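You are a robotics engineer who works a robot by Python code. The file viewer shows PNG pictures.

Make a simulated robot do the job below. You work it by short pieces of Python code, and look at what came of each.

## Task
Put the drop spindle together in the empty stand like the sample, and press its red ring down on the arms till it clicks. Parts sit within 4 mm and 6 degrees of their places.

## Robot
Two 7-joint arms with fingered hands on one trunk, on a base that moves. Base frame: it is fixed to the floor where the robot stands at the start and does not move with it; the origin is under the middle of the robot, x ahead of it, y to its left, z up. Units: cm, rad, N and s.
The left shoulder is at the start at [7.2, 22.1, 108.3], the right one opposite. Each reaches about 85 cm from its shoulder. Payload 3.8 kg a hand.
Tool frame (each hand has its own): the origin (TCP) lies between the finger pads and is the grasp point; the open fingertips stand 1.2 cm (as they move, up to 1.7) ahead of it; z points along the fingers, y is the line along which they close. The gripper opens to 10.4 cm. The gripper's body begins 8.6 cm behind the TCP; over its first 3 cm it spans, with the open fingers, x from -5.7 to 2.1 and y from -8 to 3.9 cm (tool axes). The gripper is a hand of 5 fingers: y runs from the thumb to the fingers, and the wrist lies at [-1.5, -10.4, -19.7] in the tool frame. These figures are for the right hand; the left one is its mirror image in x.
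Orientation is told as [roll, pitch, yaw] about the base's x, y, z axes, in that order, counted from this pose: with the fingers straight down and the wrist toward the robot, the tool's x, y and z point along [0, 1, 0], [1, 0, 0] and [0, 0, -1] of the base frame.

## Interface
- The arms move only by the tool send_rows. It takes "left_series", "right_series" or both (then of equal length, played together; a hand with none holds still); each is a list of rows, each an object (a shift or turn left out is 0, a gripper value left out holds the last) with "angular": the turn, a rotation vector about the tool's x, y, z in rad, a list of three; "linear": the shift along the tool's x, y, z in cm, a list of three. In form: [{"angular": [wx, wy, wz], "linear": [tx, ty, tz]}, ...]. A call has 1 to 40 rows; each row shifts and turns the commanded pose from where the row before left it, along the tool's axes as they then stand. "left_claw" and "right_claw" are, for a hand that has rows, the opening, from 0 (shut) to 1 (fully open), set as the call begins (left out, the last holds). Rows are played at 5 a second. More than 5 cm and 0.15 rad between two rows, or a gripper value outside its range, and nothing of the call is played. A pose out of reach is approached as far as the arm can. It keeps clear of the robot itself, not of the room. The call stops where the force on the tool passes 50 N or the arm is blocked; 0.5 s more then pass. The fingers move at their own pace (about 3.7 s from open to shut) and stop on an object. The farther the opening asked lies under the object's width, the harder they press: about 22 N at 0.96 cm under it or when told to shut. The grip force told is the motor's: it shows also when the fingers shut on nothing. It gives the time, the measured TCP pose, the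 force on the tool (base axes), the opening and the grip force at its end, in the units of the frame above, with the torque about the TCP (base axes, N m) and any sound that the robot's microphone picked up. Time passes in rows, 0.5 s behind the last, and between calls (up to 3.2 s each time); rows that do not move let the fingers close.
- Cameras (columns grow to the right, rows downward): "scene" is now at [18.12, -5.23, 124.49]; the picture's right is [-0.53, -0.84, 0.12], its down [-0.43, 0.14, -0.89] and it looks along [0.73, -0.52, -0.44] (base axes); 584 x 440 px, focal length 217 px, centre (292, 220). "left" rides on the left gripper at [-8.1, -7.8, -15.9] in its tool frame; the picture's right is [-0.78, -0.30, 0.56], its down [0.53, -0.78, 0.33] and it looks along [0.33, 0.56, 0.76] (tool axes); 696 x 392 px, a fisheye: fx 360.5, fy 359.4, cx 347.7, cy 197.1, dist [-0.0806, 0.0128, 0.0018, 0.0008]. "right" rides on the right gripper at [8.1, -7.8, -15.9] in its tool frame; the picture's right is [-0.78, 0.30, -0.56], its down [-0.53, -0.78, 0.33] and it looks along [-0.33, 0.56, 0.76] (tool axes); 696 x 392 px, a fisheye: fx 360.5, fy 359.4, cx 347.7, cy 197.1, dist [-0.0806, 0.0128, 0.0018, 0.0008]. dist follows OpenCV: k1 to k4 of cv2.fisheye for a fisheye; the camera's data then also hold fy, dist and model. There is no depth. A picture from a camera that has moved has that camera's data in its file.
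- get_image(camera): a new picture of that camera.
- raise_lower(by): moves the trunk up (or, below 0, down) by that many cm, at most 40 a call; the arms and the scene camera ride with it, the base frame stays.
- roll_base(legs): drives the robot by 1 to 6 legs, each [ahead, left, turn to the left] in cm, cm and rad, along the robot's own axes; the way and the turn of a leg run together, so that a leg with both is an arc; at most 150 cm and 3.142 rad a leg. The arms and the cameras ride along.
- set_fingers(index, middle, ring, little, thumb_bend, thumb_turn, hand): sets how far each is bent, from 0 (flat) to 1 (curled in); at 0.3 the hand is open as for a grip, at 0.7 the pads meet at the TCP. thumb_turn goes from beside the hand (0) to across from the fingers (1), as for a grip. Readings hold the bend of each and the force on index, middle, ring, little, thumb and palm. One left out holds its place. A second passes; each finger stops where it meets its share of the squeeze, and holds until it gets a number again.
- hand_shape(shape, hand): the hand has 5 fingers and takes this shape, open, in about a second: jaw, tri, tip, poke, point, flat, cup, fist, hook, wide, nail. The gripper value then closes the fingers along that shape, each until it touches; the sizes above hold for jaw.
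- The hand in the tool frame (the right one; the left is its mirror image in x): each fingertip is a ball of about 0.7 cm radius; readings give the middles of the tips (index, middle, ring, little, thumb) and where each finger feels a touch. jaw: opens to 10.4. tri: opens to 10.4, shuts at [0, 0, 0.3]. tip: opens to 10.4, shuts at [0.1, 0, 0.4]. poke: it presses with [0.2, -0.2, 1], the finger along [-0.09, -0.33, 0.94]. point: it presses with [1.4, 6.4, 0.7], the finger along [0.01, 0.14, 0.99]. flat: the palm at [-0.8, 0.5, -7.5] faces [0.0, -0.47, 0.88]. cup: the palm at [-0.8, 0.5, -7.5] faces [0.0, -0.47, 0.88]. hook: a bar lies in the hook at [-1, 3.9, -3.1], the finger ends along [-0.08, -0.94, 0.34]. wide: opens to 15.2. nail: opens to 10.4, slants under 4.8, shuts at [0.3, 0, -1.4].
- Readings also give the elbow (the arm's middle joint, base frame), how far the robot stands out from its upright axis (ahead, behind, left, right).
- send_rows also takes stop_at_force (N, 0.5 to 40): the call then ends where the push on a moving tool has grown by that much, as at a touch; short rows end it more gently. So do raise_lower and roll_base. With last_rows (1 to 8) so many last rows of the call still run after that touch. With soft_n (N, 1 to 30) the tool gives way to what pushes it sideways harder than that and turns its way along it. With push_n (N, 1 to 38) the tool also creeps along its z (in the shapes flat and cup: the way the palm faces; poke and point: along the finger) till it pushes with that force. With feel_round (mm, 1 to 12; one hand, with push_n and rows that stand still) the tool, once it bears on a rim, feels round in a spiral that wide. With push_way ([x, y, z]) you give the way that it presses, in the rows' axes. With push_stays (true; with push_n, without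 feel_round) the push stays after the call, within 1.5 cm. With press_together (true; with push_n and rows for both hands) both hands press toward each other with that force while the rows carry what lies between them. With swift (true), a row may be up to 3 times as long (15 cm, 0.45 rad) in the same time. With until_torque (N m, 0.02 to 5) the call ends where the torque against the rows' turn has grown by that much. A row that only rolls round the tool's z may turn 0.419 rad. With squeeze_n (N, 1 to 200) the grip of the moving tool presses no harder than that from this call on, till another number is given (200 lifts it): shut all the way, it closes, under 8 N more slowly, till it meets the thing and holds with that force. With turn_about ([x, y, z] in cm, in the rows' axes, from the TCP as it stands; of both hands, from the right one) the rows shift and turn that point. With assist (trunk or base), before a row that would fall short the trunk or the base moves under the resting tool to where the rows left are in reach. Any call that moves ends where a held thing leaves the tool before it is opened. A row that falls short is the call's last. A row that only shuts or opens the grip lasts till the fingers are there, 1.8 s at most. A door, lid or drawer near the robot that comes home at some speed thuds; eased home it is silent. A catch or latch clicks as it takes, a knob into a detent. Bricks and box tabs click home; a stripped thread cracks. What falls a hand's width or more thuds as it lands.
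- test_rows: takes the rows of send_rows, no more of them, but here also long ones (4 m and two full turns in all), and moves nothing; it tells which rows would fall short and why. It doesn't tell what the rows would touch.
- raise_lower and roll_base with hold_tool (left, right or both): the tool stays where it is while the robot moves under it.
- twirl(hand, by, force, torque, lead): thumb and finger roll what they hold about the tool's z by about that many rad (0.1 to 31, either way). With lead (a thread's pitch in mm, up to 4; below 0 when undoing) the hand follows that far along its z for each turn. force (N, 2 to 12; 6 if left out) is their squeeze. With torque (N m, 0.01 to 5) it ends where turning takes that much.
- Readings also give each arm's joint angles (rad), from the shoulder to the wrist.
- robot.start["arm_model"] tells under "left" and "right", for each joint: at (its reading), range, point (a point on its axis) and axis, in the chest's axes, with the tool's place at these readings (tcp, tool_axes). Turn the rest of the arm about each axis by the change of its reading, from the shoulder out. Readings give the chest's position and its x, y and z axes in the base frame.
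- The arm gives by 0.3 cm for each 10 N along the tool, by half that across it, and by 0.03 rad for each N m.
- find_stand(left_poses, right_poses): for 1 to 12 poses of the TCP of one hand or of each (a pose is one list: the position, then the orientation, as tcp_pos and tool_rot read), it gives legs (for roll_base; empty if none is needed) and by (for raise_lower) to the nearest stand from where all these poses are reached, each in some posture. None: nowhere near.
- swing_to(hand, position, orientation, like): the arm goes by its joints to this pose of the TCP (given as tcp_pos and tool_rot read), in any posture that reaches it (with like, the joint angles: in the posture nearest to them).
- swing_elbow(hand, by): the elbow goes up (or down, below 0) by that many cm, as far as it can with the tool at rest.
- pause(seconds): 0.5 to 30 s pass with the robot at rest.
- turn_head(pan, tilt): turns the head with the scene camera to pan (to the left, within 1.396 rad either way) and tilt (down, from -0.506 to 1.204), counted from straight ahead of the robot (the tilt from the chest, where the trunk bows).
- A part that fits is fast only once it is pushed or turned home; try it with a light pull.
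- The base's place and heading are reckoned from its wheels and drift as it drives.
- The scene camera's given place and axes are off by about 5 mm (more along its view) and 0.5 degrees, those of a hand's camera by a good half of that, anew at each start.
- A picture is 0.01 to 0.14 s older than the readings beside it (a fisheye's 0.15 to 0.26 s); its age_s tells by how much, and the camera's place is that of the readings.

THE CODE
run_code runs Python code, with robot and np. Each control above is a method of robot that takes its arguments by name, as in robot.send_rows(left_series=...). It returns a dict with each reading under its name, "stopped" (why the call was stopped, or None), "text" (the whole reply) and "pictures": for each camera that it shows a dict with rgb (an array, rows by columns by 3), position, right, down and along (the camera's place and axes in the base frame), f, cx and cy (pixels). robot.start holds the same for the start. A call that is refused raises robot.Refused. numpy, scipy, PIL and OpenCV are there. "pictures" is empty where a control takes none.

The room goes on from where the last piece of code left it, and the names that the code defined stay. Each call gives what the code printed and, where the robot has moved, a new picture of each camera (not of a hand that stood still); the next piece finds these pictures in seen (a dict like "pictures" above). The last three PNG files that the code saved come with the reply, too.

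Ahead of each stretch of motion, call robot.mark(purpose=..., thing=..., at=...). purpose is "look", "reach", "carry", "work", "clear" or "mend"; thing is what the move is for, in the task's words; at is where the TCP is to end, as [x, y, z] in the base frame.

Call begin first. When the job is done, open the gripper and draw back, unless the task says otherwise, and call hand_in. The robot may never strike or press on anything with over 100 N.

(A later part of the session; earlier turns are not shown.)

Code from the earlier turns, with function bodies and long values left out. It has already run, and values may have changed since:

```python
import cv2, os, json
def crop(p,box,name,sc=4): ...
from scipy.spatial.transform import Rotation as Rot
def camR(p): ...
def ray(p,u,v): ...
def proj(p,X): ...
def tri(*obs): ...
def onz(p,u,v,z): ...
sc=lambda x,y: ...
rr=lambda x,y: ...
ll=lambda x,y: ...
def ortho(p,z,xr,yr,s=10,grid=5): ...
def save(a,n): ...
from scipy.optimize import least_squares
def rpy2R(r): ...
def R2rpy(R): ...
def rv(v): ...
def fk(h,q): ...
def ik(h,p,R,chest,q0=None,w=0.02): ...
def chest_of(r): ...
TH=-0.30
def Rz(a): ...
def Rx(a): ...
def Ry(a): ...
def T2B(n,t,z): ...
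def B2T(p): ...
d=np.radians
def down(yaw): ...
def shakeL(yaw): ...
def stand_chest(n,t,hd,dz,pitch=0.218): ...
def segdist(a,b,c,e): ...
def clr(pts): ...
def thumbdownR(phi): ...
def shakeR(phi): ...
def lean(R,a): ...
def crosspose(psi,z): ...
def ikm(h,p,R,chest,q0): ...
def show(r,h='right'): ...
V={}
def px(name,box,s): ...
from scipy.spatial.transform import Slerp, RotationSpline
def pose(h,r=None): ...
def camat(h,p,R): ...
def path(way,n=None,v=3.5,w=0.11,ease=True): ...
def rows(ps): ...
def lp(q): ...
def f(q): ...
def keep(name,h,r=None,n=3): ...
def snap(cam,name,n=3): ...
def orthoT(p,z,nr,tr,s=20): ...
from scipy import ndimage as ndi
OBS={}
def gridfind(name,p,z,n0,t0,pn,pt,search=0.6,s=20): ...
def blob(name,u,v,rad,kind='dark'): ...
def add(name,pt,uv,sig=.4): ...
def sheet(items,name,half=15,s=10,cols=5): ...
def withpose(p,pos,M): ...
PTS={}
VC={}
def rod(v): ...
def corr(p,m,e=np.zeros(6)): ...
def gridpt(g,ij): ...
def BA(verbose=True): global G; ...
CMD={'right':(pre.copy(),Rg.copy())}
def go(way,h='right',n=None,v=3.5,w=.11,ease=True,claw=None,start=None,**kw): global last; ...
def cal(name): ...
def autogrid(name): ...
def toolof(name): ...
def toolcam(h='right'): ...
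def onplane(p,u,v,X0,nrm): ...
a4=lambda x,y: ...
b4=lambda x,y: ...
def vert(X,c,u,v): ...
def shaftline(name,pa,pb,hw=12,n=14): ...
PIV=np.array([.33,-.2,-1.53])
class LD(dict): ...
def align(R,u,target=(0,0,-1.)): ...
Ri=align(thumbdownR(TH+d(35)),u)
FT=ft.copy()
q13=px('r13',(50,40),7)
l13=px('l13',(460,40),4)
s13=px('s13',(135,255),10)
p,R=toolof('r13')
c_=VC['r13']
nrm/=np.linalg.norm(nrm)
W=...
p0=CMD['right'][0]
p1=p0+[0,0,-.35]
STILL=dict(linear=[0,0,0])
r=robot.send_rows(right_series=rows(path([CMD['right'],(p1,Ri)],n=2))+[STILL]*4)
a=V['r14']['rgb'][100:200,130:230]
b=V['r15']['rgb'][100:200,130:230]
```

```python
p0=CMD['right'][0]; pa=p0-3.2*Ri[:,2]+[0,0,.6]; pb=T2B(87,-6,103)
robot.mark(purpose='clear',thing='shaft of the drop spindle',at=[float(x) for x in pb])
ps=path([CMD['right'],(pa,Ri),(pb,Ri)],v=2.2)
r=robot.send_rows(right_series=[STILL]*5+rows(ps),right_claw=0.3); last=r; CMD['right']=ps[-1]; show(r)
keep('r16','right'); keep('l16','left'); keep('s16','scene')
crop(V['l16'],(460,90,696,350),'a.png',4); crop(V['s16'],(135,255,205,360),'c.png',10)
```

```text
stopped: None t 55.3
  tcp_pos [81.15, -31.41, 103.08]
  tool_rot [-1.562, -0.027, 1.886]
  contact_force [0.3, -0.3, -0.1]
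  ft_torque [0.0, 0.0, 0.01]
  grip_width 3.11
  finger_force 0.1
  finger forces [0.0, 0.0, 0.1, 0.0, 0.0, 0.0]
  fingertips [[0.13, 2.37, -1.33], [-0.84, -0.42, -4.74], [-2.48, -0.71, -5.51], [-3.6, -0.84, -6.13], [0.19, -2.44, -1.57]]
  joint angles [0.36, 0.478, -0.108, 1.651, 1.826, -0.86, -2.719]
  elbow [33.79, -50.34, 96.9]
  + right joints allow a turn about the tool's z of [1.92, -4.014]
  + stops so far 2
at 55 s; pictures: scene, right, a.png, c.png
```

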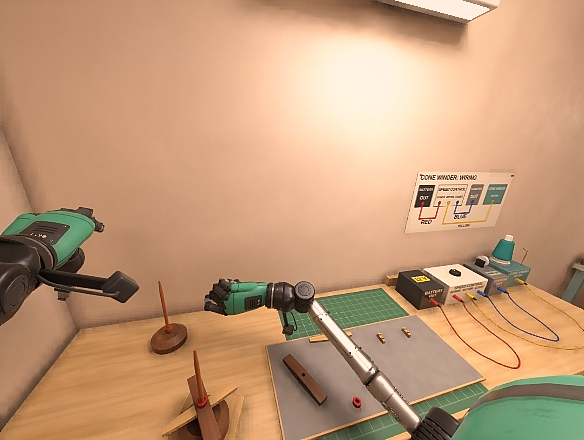

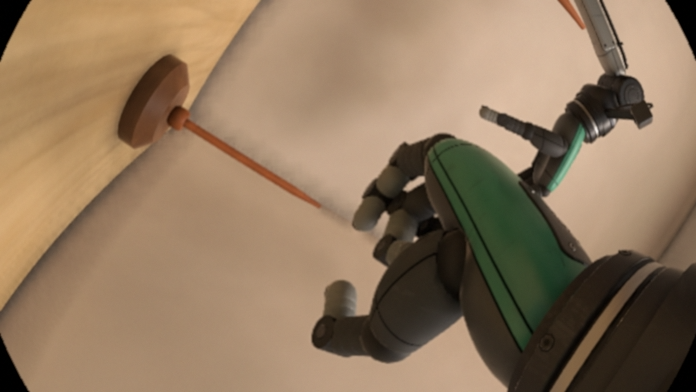

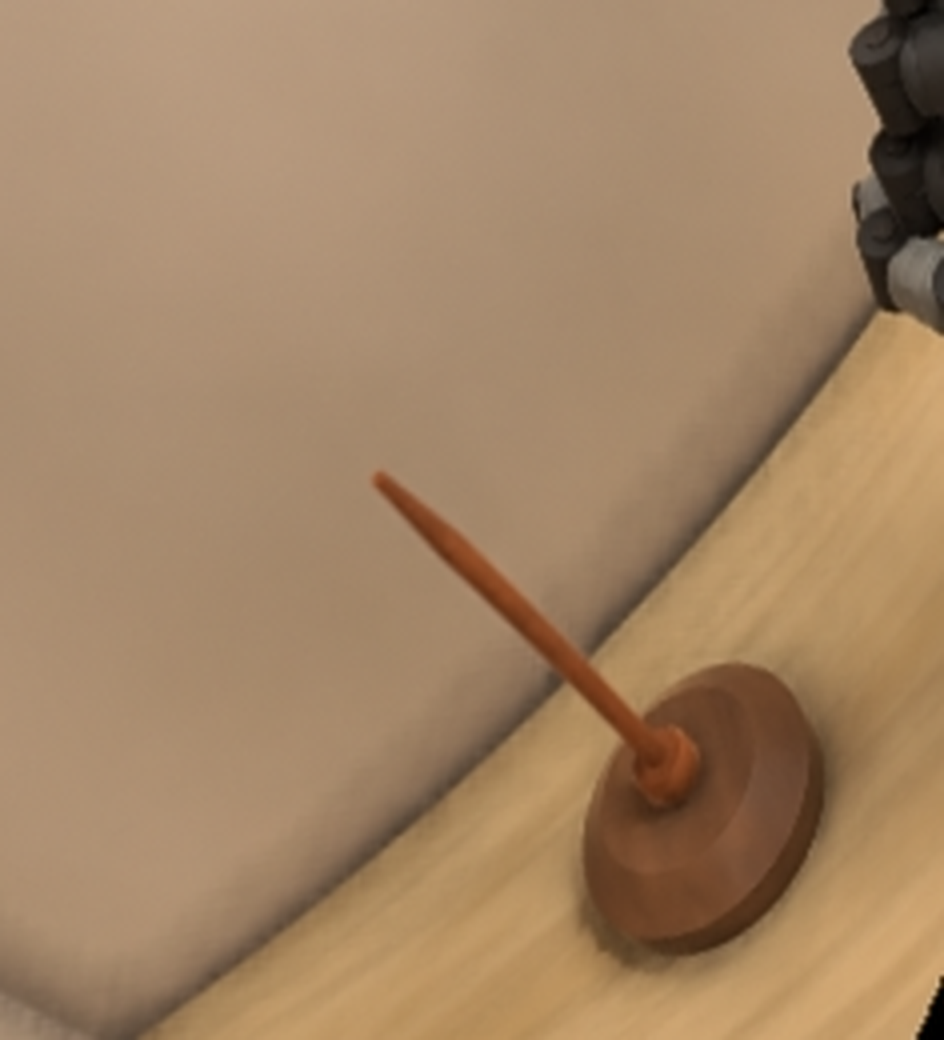

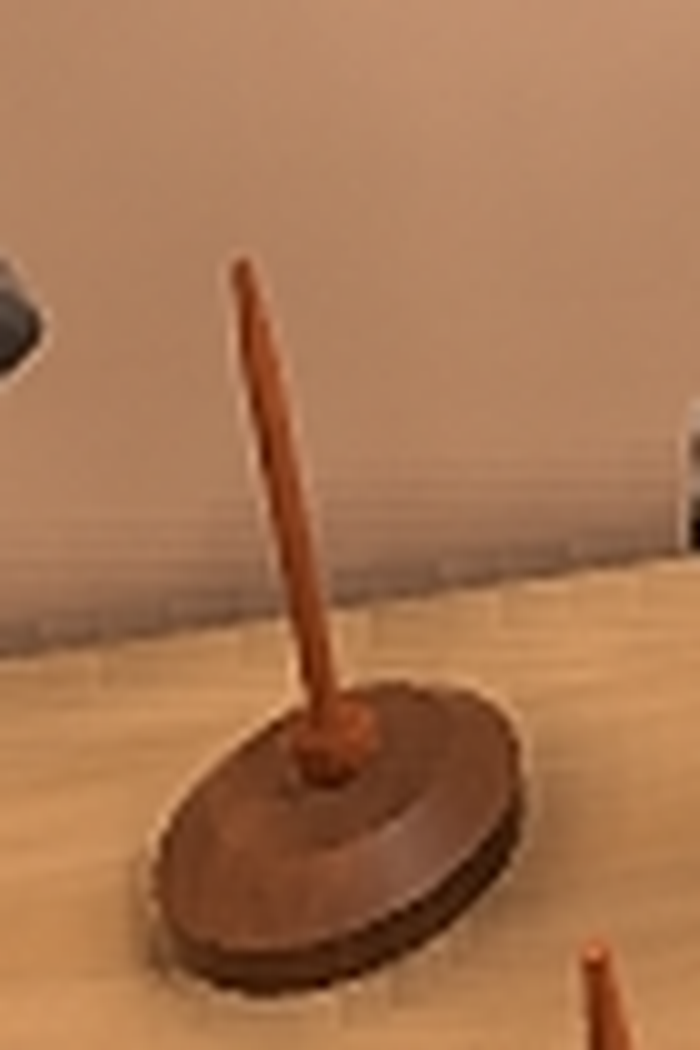

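```python
add('l16','tip',px('l16',(460,90),4)(379,478)[1:],.35); add('s16','tip',px('s16',(135,255),10)(241,260)[1:],.35); add('r16','tip',(320,205.5),.6)
print(tri((cal('l16'),*OBS['l16']['tip'][:2]),(cal('s16'),*OBS['s16']['tip'][:2]),(cal('r16'),320,205.5)))
Rn=down(TH-0.062); pn=PTS['thinhole']-3.6*Rn[:,0]; pn[2]=85.4
Rmid=Slerp([0,1],Rot.from_matrix([Ri,Rn]))(.72).as_matrix()
way=[(T2B(81,-31,95),Rmid),(pn+[0,0,2.5],Rn)]
ps=path([CMD['right']]+way,v=3,w=.11); print(len(ps),robot.test_rows(right_series=rows(ps))['text'][:100])
slot=T2B(70.9,-26,86.7); q=np.array(last['right_joint angles']); c=chest_of(last)
for i,(p,R) in enumerate(ps):
    cm=camat('right',p,R); q,e,pts=ik('right',p,R,c,q); print(i,B2T(p),B2T(cm['position']),proj(cm,slot)[0],proj(cm,T2B(88,-32,85))[0],B2T(pts[3]),clr(pts))
sheet([('r16',(320,205.5))],'a.png',cols=1)
```

```text
(array([ 88.75, -19.21, 104.86]), [0.06, 0.03, 0.05])
26 every row is in reach
right fingertips at the last pose, as now bent (base frame): [[66.5, -62.6, 89
0 [ 87.  -6. 103.] [ 78.21 -21.37  94.91] [ -128.26 -1871.51] [-647.07  738.77] [ 47.24 -38.21  97.07] 25.4
1 [ 86.85  -6.52 102.98] [ 77.51 -21.57  94.92] [ -400.73 -1904.59] [-520.96  713.4 ] [ 46.72 -38.61  96.95] 25.4
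2 [ 86.53  -7.61 102.92] [ 76.05 -21.94  94.95] [-1015.26 -1699.65] [-328.56  663.64] [ 45.64 -39.44  96.75] 25.5
3 [ 86.09  -9.16 102.77] [ 74.05 -22.38  95.07] [-1433.79  -825.15] [-163.92  610.93] [ 44.17 -40.6   96.61] 25.5
4 [ 85.66 -10.7  102.54] [ 72.18 -22.71  95.26] [-1108.82   -50.9 ] [-66.69 575.84] [ 42.8  -41.77  96.66] 25.7
5 [ 85.24 -12.24 102.26] [ 70.44 -22.95  95.54] [-660.16  273.13] [ -2.44 550.59] [ 41.57 -43.    96.93] 25.9
6 [ 84.84 -13.77 101.91] [ 68.86 -23.12  95.89] [-375.48  372.57] [ 44.66 529.9 ] [ 40.51 -44.31  97.43] 26.1
7 [ 84.45 -15.29 101.5 ] [ 67.45 -23.23  96.32] [-218.8   403.07] [ 82.05 510.87] [ 39.51 -45.33  97.85] 26.4
8 [ 84.07 -16.81 101.04] [ 66.21 -23.3   96.82] [-127.31  412.53] [113.38 492.05] [ 38.29 -45.31  97.57] 26.8
9 [ 83.7  -18.31 100.54] [ 65.17 -23.34  97.38] [-67.76 413.28] [140.52 472.72] [ 36.88 -44.13  96.55] 27.1
10 [ 83.35 -19.82 100.  ] [ 64.32 -23.38  97.99] [-25.34 409.06] [164.5  452.59] [ 35.76 -43.1   95.82] 27.5
11 [ 83.   -21.31  99.42] [ 63.67 -23.43  98.66] [  6.66 401.55] [185.85 431.53] [ 34.93 -42.32  95.34] 27.8
12 [ 82.67 -22.8   98.8 ] [ 63.22 -23.5   99.36] [ 31.49 391.74] [204.88 409.56] [ 34.35 -41.81  95.06] 28.2
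13 [ 82.35 -24.29  98.16] [ 62.99 -23.62 100.08] [ 50.83 380.36] [221.74 386.71] [ 33.99 -41.6   94.94] 28.7
14 [ 82.04 -25.76  97.49] [ 62.96 -23.81 100.82] [ 65.64 367.98] [236.48 363.08] [ 33.85 -41.7   94.99] 29.1
15 [ 81.73 -27.24  96.81] [ 63.12 -24.06 101.56] [ 76.47 355.09] [249.08 338.78] [ 33.89 -42.11  95.2 ] 29.6
16 [ 81.44 -28.7   96.11] [ 63.49 -24.41 102.3 ] [ 83.69 342.13] [259.46 313.94] [ 34.09 -42.79  95.56] 30.1
17 [ 81.16 -30.16  95.41] [ 64.04 -24.86 103.01] [ 87.53 329.53] [267.52 288.7 ] [ 34.41 -43.68  96.08] 30.7
18 [ 80.89 -31.62  94.68] [ 64.77 -25.42 103.67] [ 88.28 317.71] [273.23 263.19] [ 34.83 -44.68  96.73] 31.4
19 [ 80.63 -33.07  93.81] [ 65.68 -26.11 104.15] [ 86.52 306.82] [277.39 237.14] [ 35.27 -45.67  97.43] 32.2
20 [ 80.39 -34.5   92.8 ] [ 66.74 -26.92 104.42] [ 81.91 297.23] [279.63 210.54] [ 35.73 -46.58  98.14] 33.1
21 [ 80.17 -35.93  91.67] [ 67.95 -27.87 104.51] [ 74.11 289.57] [279.29 183.58] [ 36.2  -47.41  98.86] 34.1
22 [ 79.96 -37.34  90.47] [ 69.28 -28.97 104.42] [ 63.03 284.59] [275.59 156.56] [ 36.71 -48.15  99.57] 35.2
23 [ 79.77 -38.75  89.21] [ 70.72 -30.21 104.18] [ 48.99 283.14] [267.71 129.94] [ 37.26 -48.79 100.25] 36.5
24 [ 79.63 -39.74  88.32] [ 71.78 -31.17 103.94] [ 37.82 284.65] [259.19 111.92] [ 37.68 -49.17 100.7 ] 37.5
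25 [ 79.57 -40.2   87.9 ] [ 72.29 -31.65 103.8 ] [ 32.31 286.16] [254.21 103.7 ] [ 37.89 -49.34 100.92] 37.9
at 55 s; pictures: scene, a.png
```

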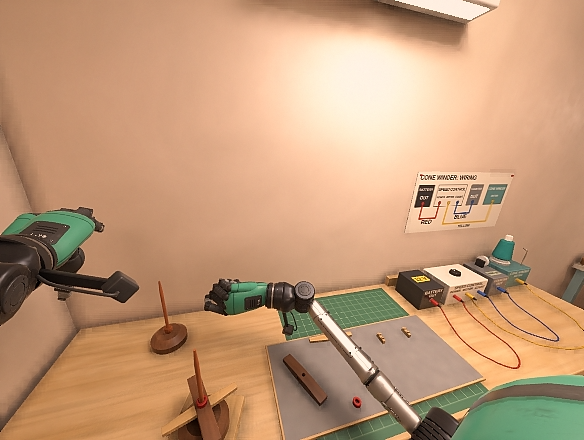

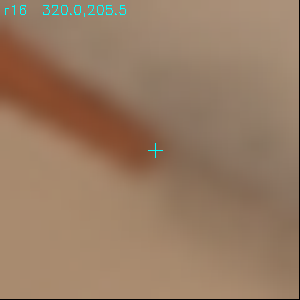

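```python
add('r16','tip',(319.8,206.3),.4)
robot.mark(purpose='reach',thing='light arm of the drop spindle',at=[float(x) for x in pn])
Rmid=Slerp([0,1],Rot.from_matrix([Ri,Rn]))(.72).as_matrix()
ps=path([CMD['right'],(T2B(81.5,-39,93),Rmid),(pn+[0,0,1.3],Rn)],v=3,w=.11); print(len(ps),robot.test_rows(right_series=rows(ps))['text'][:60])
k=18; print(B2T(camat('right',*ps[k])['position']),proj(camat('right',*ps[k]),slot), min(camat('right',*x)['position'][2] for x in ps))
r=robot.send_rows(right_series=rows(ps[:k+1]),right_claw=0.26); last=r; assert r['stopped'] is None
keep('r17','right')
r=robot.send_rows(right_series=rows(ps[k:])); last=r; CMD['right']=ps[-1]; show(r)
keep('r18','right'); keep('s18','scene')
def gam(p,g=.6): return np.clip((p['rgb']/255.)**g*255,0,255).astype(np.uint8)
crop(gam(V['r17']),(0,120,300,392),'a.png',5); crop(gam(V['r18']),(0,120,400,392),'b.png',4)
```

```text
26 every row is in reach
right fingertips at the last pose, as 
[ 65.22 -32.92 101.66] [[ 16.44 166.78]] 94.5144192951327
stopped: None t 61.2
  tcp_pos [64.27, -61.84, 86.55]
  tool_rot [0.005, -0.008, -0.355]
  contact_force [0.5, 1.0, 0.5]
  ft_torque [0.0, -0.03, 0.0]
  grip_width 2.62
  finger_force 0.1
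  finger forces [0.0, 0.0, 0.1, 0.1, 0.0, 0.1]
  fingertips [[0.17, 2.11, -1.29], [-0.84, -0.42, -4.74], [-2.48, -0.71, -5.51], [-3.56, -0.81, -6.17], [0.22, -2.15, -1.54]]
  joint angles [-0.03, 0.466, 0.435, 1.925, 0.429, -1.326, 0.134]
  elbow [23.72, -51.49, 95.87]
  + right joints allow a turn about the tool's z of [3.491, -3.316]
  + stops so far 2
at 61 s; pictures: scene, right, a.png, b.png
```

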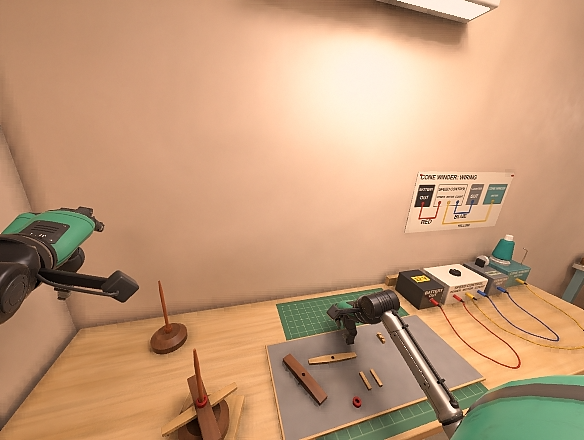

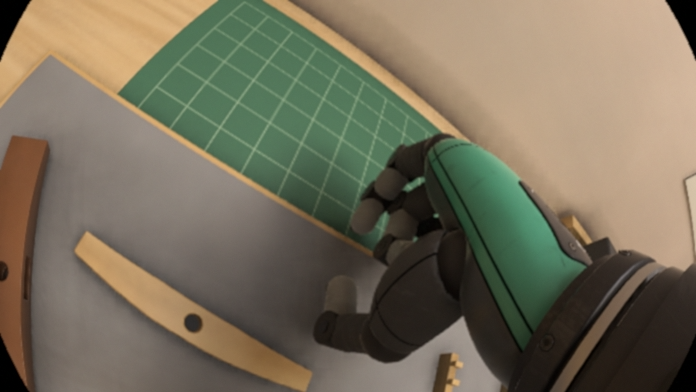

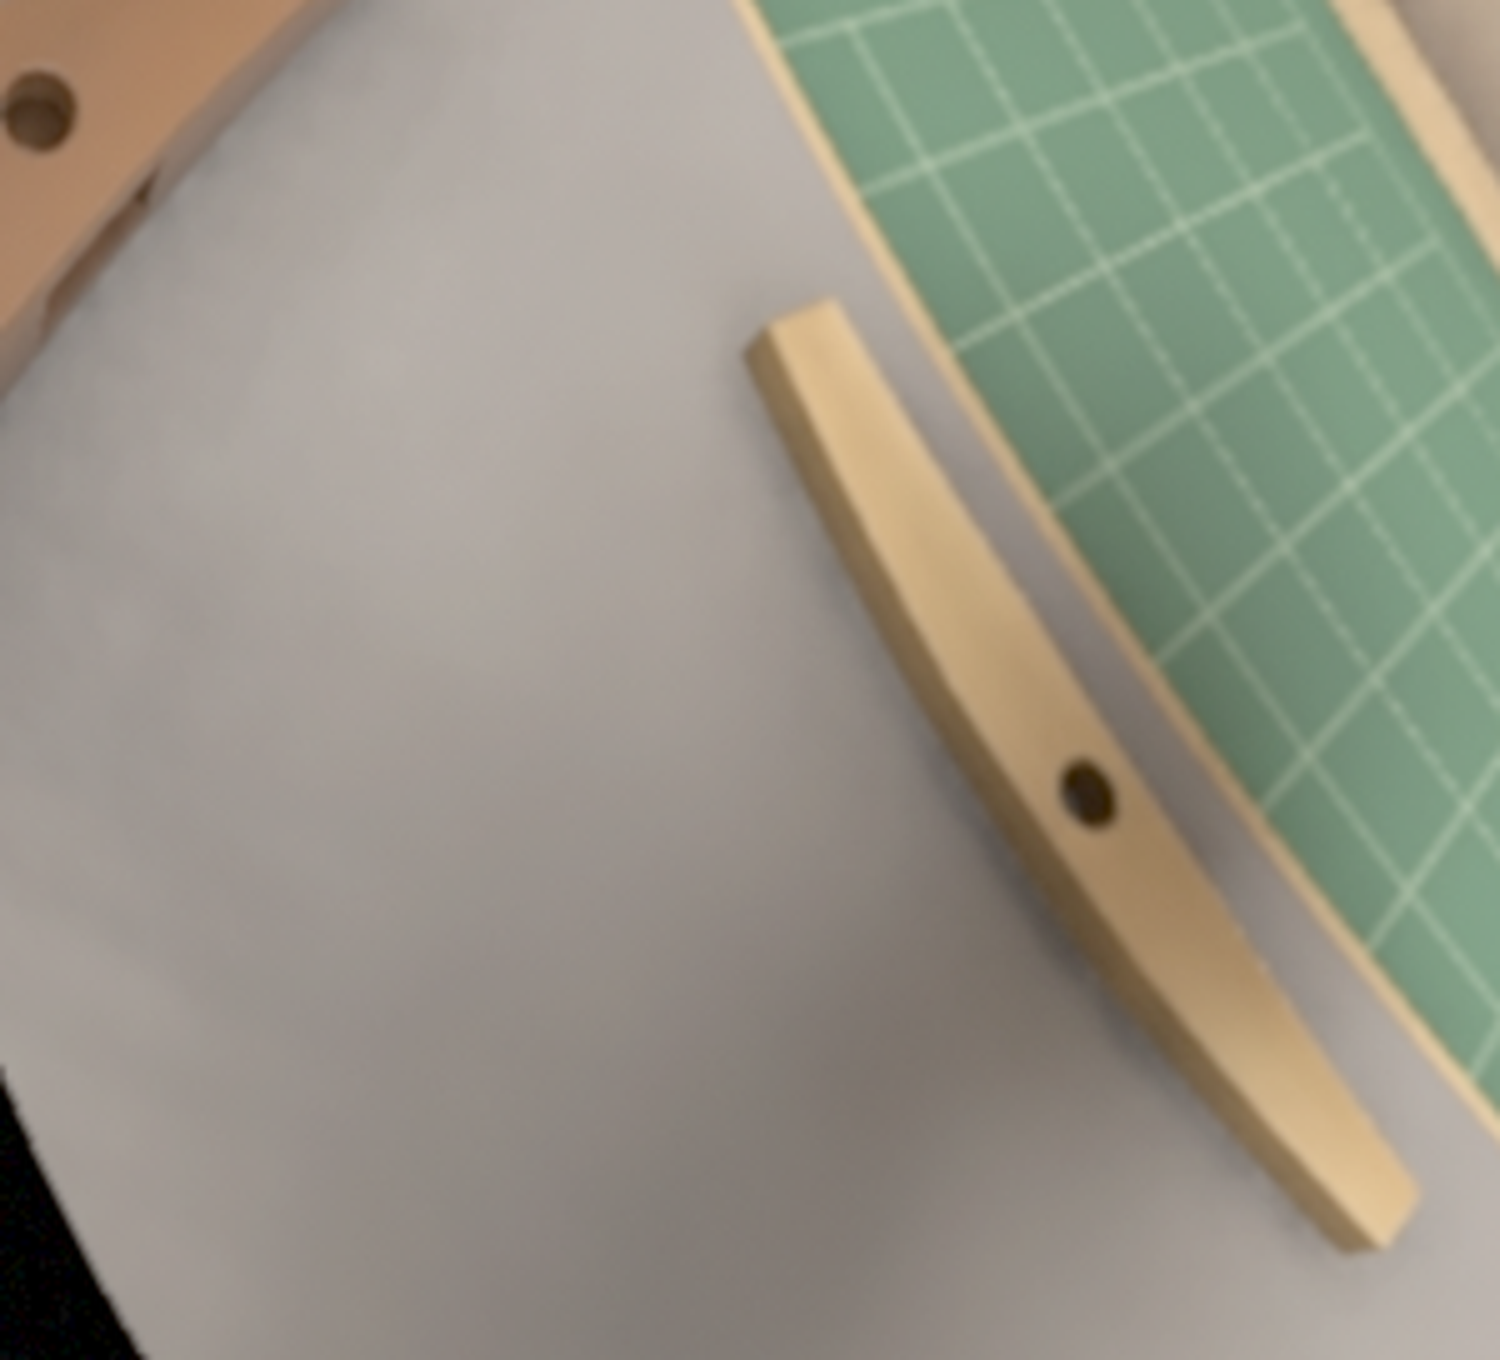

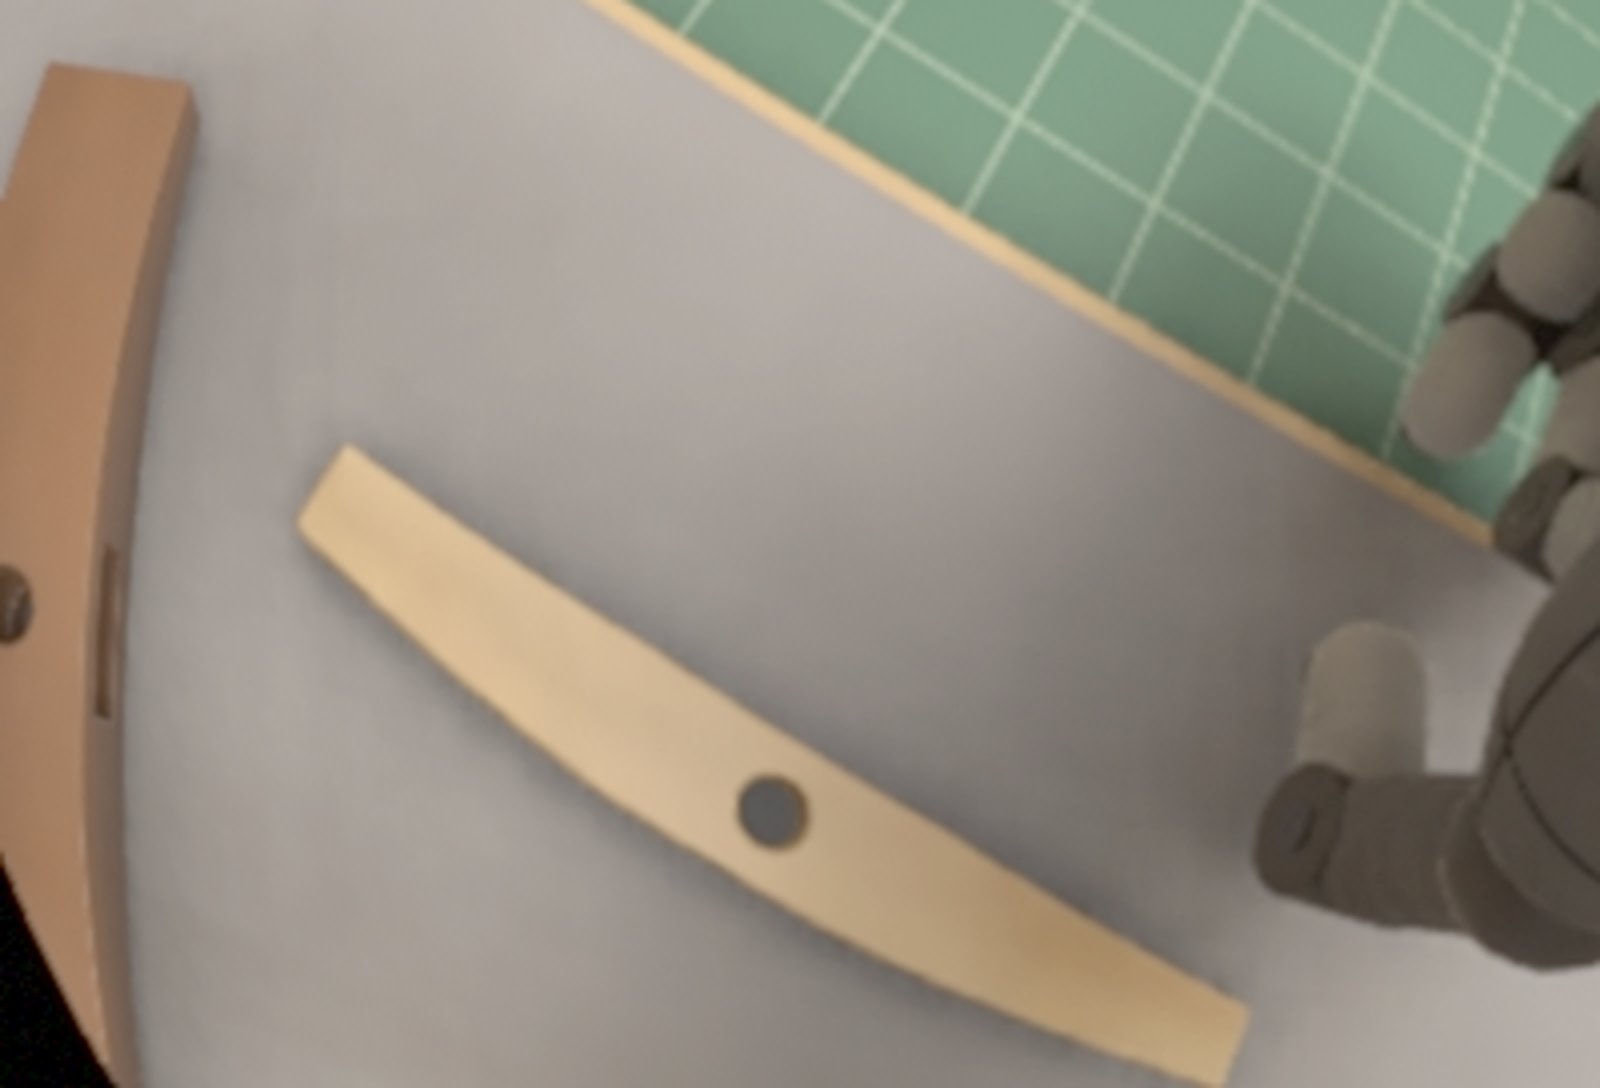

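```python
print(last['text'])
for p,R in ps[k:]: print(B2T(p),R2rpy(R),B2T(p+R@[.2,2.1,-1.3]),B2T(p+R@[.2,-2.15,-1.54]),B2T(p+R@[.2,-4.5,-3]))
print(toolof('r17')[0]-ps[k][0],toolof('r18')[0]-ps[-1][0])
print(B2T(onz(cal('r17'),1088/5-.5,120+794/5-.5,86.5)),B2T(onz(cal('r18'),773/4-.5,120+813/4-.5,86.5)))
crop(V['s18'],(255,290,455,440),'a.png',7)
```

```text
time_s: 61.2
left_tcp_pos: [78.09, -9.24, 119.42]
left_tool_rot: [0.433, -0.681, -0.455]
left_contact_force: [0.3, 0.8, -0.7]
left_ft_torque: [0.01, 0.02, -0.03]
left_grip_width: 10.37
left_finger_force: 0.0
left_shape: jaw
left_bend: [0.3, 0.3, 0.3, 0.3, 0.3, 0.97]
left_finger forces: [0.1, 0.0, 0.1, 0.0, 0.0, 0.1]
left_fingertips: [[-0.53, 5.79, 0.32], [1.05, 5.91, 0.38], [2.78, 5.98, 0.08], [4.27, 5.64, -1.91], [0.0, -5.89, 0.21]]
left_joint angles: [0.717, -0.044, -0.4, 2.072, -0.199, -1.354, -0.045]
left_elbow: [43.1, 4.46, 99.29]
right_tcp_pos: [64.27, -61.84, 86.55]
right_tool_rot: [0.005, -0.008, -0.355]
right_contact_force: [0.5, 1.0, 0.5]
right_ft_torque: [0.0, -0.03, 0.0]
right_grip_width: 2.62
right_finger_force: 0.1
right_shape: nail
right_bend: [0.71, 0.93, 0.95, 0.96, 0.5, 1.0]
right_finger forces: [0.0, 0.0, 0.1, 0.1, 0.0, 0.1]
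right_fingertips: [[0.17, 2.11, -1.29], [-0.84, -0.42, -4.74], [-2.48, -0.71, -5.51], [-3.56, -0.81, -6.17], [0.22, -2.15, -1.54]]
right_joint angles: [-0.03, 0.466, 0.435, 1.925, 0.429, -1.326, 0.134]
right_elbow: [23.72, -51.49, 95.87]
right joints allow a turn about the tool's z of: [3.491, -3.316]
trunk travel left (down, up): [-28.8, 16.8]
robot x, y, heading: [20.46, -14.98, -0.004]
stands out: [63.4, 36.8, 35.2, 53.3]
chest position: [19.58, -15.26, 121.51]
chest axes: [[0.9971, -0.0008, -0.0765], [0.0008, 1.0, 0.0001], [0.0765, -0.0001, 0.9971]]
head pan, tilt: [-0.569, 0.272]
stops so far: 2
[ 81.33 -39.12  92.66] [-0.31 -0.37  0.14] [ 82.46 -37.94  94.53] [ 78.78 -39.6   93.19] [ 76.15 -40.36  93.63]
[ 80.96 -39.38  91.81] [-0.24 -0.32  0.05] [ 82.29 -38.36  93.63] [ 78.42 -39.7   92.5 ] [ 75.78 -40.29  93.1 ]
[ 80.61 -39.62  90.88] [-0.18 -0.27 -0.04] [ 82.14 -38.77  92.64] [ 78.11 -39.79  91.74] [ 75.48 -40.21  92.51]
[ 80.3  -39.82  89.9 ] [-0.13 -0.21 -0.13] [ 82.   -39.16  91.57] [ 77.85 -39.85  90.93] [ 75.26 -40.11  91.86]
[ 80.02 -39.99  88.87] [-0.08 -0.14 -0.21] [ 81.88 -39.52  90.43] [ 77.65 -39.88  90.07] [ 75.12 -40.    91.18]
[ 79.78 -40.12  87.81] [-0.04 -0.07 -0.29] [ 81.77 -39.84  89.25] [ 77.52 -39.89  89.18] [ 75.07 -39.87  90.46]
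[ 79.63 -40.18  87.06] [-0.01 -0.02 -0.34] [ 81.71 -40.04  88.4 ] [ 77.46 -39.88  88.54] [ 75.08 -39.77  89.95]
[ 79.57 -40.2   86.7 ] [ 0.    0.   -0.36] [ 81.68 -40.13  88.  ] [ 77.44 -39.87  88.24] [ 75.09 -39.72  89.7 ]
[-0.05  0.04 -0.02] [ 0.06 -0.05  0.08]
[ 78.8 -36.3  86.5] [ 73.38 -34.08  86.5 ]
at 61 s; pictures: a.png
```

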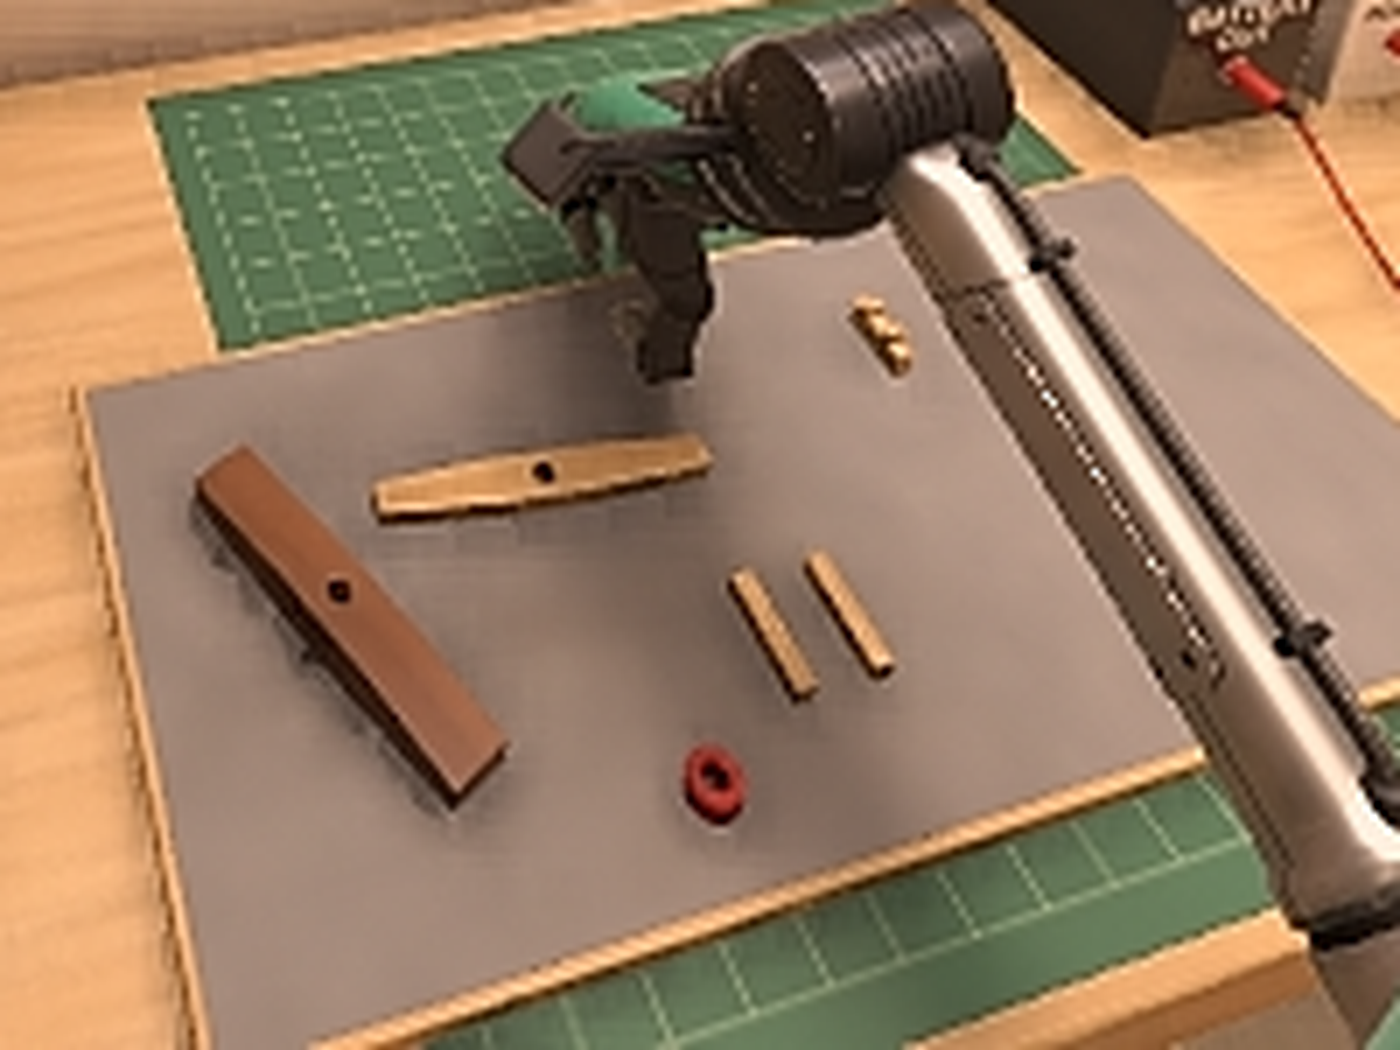

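```python
keep('r19','right'); print(np.abs(V['r19']['rgb'].astype(int)-V['r18']['rgb']).max())
for nm in('r17','r18','s18','s16'): print(autogrid(nm))
add('r17','thickhole',(40/5-.5,120+112/5-.5),.4); add('s18','thickhole',blob('s18',303,374,3),.3)
add('r18','thin2',(773/4-.5,120+813/4-.5),.3); add('s18','thin2',blob('s18',255+545/7-.5,290+470/7-.5,2.8),.3)
BA(False)
def seg(a,b,n,pol=0,m=.08): 
    a,b=np.array(a,float),np.array(b,float); s=np.linspace(m,1-m,n)[:,None]; return a+(b-a)*s,np.tile((b-a)/np.linalg.norm(b-a),(n,1))
def circ(c,r,n,a0=0,a1=2*np.pi):
    a=np.linspace(a0,a1,n,endpoint=False); return np.array(c)+r*np.c_[np.cos(a),np.sin(a),0*a],np.c_[-np.sin(a),np.cos(a),0*a]
def cat(L): return np.vstack([l[0] for l in L]),np.vstack([l[1] for l in L])
def findedges(c,X,T,rad,thr=2.0):
    uv=proj(c,X); t=proj(c,X+.02*T)-uv; t/=np.linalg.norm(t,axis=1)[:,None]; nn=np.c_[-t[:,1],t[:,0]]
    if 'lin' not in c: c['lin']=[ndi.spline_filter(ndi.gaussian_filter(c['rgb'][...,i].astype(float),.5)) for i in range(3)]
    o=np.arange(-rad,rad+.01,.1); g=0
    for ch in c['lin']:
        v=0
        for a in(-1,0,1):
            P_=uv[:,None]+o[None,:,None]*nn[:,None]+a*t[:,None]; v=v+ndi.map_coordinates(ch,[P_[...,1],P_[...,0]],prefilter=False,mode='nearest')/3
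        g=g+np.gradient(v,.1,axis=1)**2
    g=np.sqrt(g); i=g.argmax(1); h_,w_=c['rgb'].shape[:2]
    ok=(i>0)&(i<len(o)-1)&(g.max(1)>thr)&(uv[:,0]>2)&(uv[:,0]<w_-3)&(uv[:,1]>2)&(uv[:,1]<h_-3)&(np.hypot(uv[:,0]-c['cx'],uv[:,1]-c['cy'])<370)
    return uv+o[i][:,None]*nn,nn,ok
def efit(model,x0,sd,cams,rads=(4,2.5,1.5,1.5),quiet=False):
    x0=np.array(x0,float); sd=np.array(sd,float); x=x0.copy()
    for rad in rads:
        E=[findedges(c,*model(x,j),rad if c['cam']!='scene' else min(rad,1.5)) for j,c in enumerate(cams)]
        def f(x): return np.concatenate([(((proj(c,model(x,j)[0])-E[j][0])*E[j][1]).sum(1)[E[j][2]])/.25 for j,c in enumerate(cams)]+[(x-x0)/sd])
        s=least_squares(f,x,loss='cauchy',f_scale=1.5,x_scale=sd); x=s.x
    er=np.sqrt(np.diag(np.linalg.pinv(s.jac.T@s.jac)))
    if not quiet: print('fit',x.round(3).tolist(),'\n  sd',er.round(3).tolist(),'med px',round(float(np.median(np.abs(s.fun[:-len(x)]))*.25),2),[int(e[2].sum()) for e in E])
    return x
def overlay(c,X,name=None,s=4,pad=15,g=.7,box=None):
    uv=proj(c,X); h_,w_=c['rgb'].shape[:2]
    b=box or (max(0,int(uv[:,0].min())-pad),max(0,int(uv[:,1].min())-pad),min(w_,int(uv[:,0].max())+pad),min(h_,int(uv[:,1].max())+pad))
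    im=cv2.resize(gam(c,g)[b[1]:b[3],b[0]:b[2]],None,fx=s,fy=s,interpolation=cv2.INTER_CUBIC)
    for u_ in (uv-b[:2]+.5)*s-.5: cv2.circle(im,(int(round(u_[0])),int(round(u_[1]))),1,(0,255,255),-1)
    if name: save(im,name)
    return im
def place(L,x):
    X,T=cat(L); R=rod([0,0,x[3]])@rod([0,x[4],0])@rod([x[5],0,0]); return X@R.T+x[:3],T@R.T
def thin_top(L,w0,w1,l0,rh):
    P_=[(L,w1),(l0,w0),(-l0,w0),(-L,w1),(-L,-w1),(-l0,-w0),(l0,-w0),(L,-w1)]
    return [seg([*P_[i],0],[*P_[(i+1)%8],0],6 if i in(3,7) else 14,m=.2 if i in(3,7) else .06) for i in range(8)]+[circ([0,0,0],rh,20)]
mthin=lambda x,j:place(thin_top(*x[6:11]),x)
c18=VC['r18']; e1=onz(c18,322/4,120+484/4,PTS['thinhole'][2]); e2=onz(c18,1236/4,120+1050/4,PTS['thinhole'][2])
XT=efit(mthin,[*(e1+e2)/2,np.arctan2(*(e1-e2)[1::-1]),0,0,6.5,.9,.6,2.2,.42],[.3,.3,.001,.05,.0001,.0001,.2,.1,.1,.5,.1],[c18])
overlay(c18,mthin(XT,0)[0],'a.png',5)
```

```text
9
52
35
39
56
right [ 0.11  0.06 -0.27] [-0.11  0.95  5.54] sd [0.03 0.03 0.07]
left [0.   0.03 0.64] [ 1.41 -2.24  4.4 ] sd [0.15 0.14 0.19]
scene [0.11 0.07 0.17] [-2.8  12.69  0.7 ] sd [0.15 0.15 0.15]
grid [84.6105, -53.2639, 84.9607, -0.3071, 2.4203, 2.535] [0.1  0.05 0.08]
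foot [ 59.26 -65.04  87.39] [ 75.83 -44.62  87.39] [0.07 0.05 0.11]
foot12 [ 79.63 -34.48  93.19] [86.26 -9.41 93.19] [0.12 0.12 0.1 ]
foot13 [ 88.77 -19.32  89.25] [90.51  7.78 89.25] [0.14 0.13 0.09]
gc [ 86.79 -52.14  84.88] [ 98.32 -24.16  84.88] [0.13 0.07 0.11]
ring [ 49.62 -51.71  86.56] [ 62.68 -34.74  86.56] [0.06 0.07 0.12]
stand [ 88.96 -19.24  88.1 ] [90.67  7.91 88.1 ] [0.12 0.12 0.09]
thickhole [ 59.94 -44.66  87.5 ] [ 70.46 -24.96  87.5 ] [0.06 0.07 0.09]
thin2 [ 60.04 -54.3   86.58] [ 73.41 -34.13  86.58] [0.06 0.06 0.16]
thinhole [ 65.41 -58.56  86.51] [ 79.79 -36.61  86.51] [0.07 0.05 0.08]
tip [ 88.76 -19.27 104.86] [ 90.49   7.82 104.86] [0.15 0.13 0.1 ]
top [ 53.44 -83.42  87.33] [ 75.7  -63.9   87.33] [0.09 0.2  0.31]
top12 [ 81.02 -33.03 112.23] [ 87.16  -7.61 112.23] [0.32 0.19 0.19]
top13 [ 88.3  -19.13 108.67] [ 90.01   7.81 108.67] [0.8  0.13 0.43]
fit [60.049, -54.309, 86.514, 1.177, -0.0, 0.0, 6.521, 0.895, 0.592, 1.978, 0.441] 
  sd [0.002, 0.003, 0.001, 0.0, 0.0, 0.0, 0.006, 0.003, 0.004, 0.075, 0.003] med px 0.11 [115]
at 61 s; pictures: a.png
```

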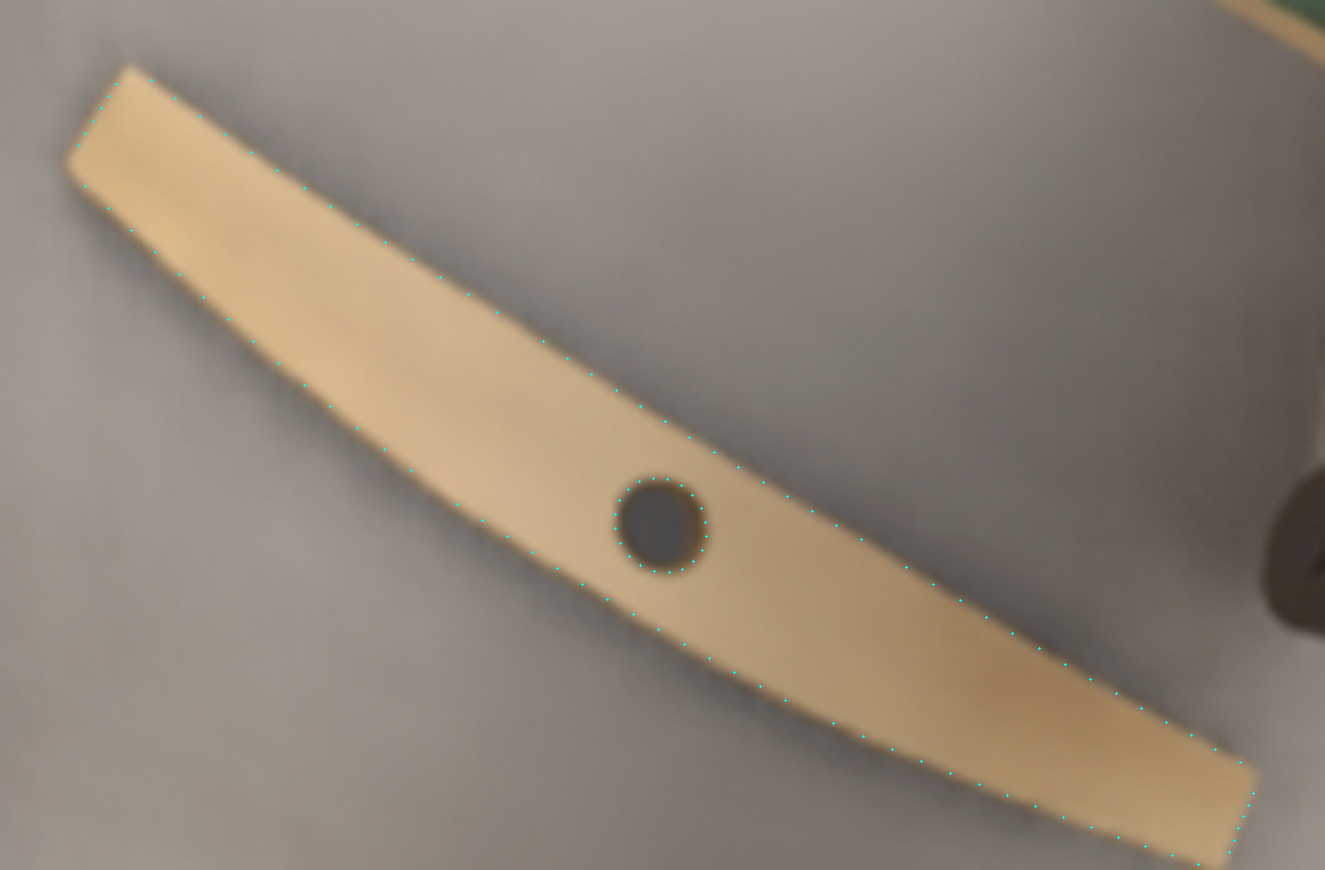

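```python
def thick_top(L,w,l0,dz,rh):
    P_=[(L,w,-dz),(l0,w,0),(-l0,w,0),(-L,w,-dz),(-L,-w,-dz),(-l0,-w,0),(l0,-w,0),(L,-w,-dz)]
    return [seg(P_[i],P_[(i+1)%8],8 if i in(3,7) else 12,m=.15 if i in(3,7) else .06) for i in range(8)]+[circ([0,0,0],rh,20)]
mthick=lambda x,j:place(thick_top(*x[6:11]),x)
cams=[VC[k] for k in('r18','r17','r3','r2','r1','l1','s1')]
XK=efit(mthick,[*PTS['thickhole'],d(6.7),0,0,6.5,1.1,2,.25,.43],[.3,.3,.2,.05,.0001,.0001,.2,.1,.5,.3,.1],cams,rads=(3,2,1.5,1.2))
def faceview(c,x,y,s=70,xr=(-7,7),zr=(-2.1,.5),g=.55):
    xs=np.arange(xr[0],xr[1],1/s); zs=np.arange(zr[1],zr[0],-1/s); Xg,Zg=np.meshgrid(xs,zs)
    W=np.c_[Xg.ravel(),np.full(Xg.size,y),Zg.ravel()]@rod([0,0,x[3]]).T+x[:3]; uv=proj(c,W).astype(np.float32)
    im=cv2.remap(gam(c,g),uv[:,0].reshape(Xg.shape),uv[:,1].reshape(Xg.shape),cv2.INTER_CUBIC)
    for z in(0,-.5,-1,-1.5):
        r_=int(round((zr[1]-z)*s))
        for xx in(-6.5,-4,-1.6,1.6,4,6.5): cc=int((xx-xr[0])*s); cv2.line(im,(cc-8,r_),(cc+8,r_),(0,255,255),1)
    return im
save(np.vstack([faceview(VC[k],XK,-XK[7],90) for k in('r3','r18','r17')]+[faceview(VC['l1'],XK,XK[7],90)]),'a.png')
ims=[overlay(VC[k],mthick(XK,0)[0],s=s_) for k,s_ in(('r18',4),('r3',7),('r2',8),('l1',9))]; hh=max(i.shape[0] for i in ims)
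save(np.hstack([np.pad(i,((0,hh-i.shape[0]),(0,5),(0,0))) for i in ims]),'b.png')
```

```text
fit [59.953, -44.651, 87.481, 0.123, -0.0, 0.0, 6.482, 1.19, 1.804, 0.374, 0.395] 
  sd [0.005, 0.003, 0.008, 0.001, 0.0, 0.0, 0.008, 0.002, 0.173, 0.013, 0.005] med px 0.12 [22, 59, 40, 103, 90, 77, 107]
at 61 s; pictures: a.png, b.png
```

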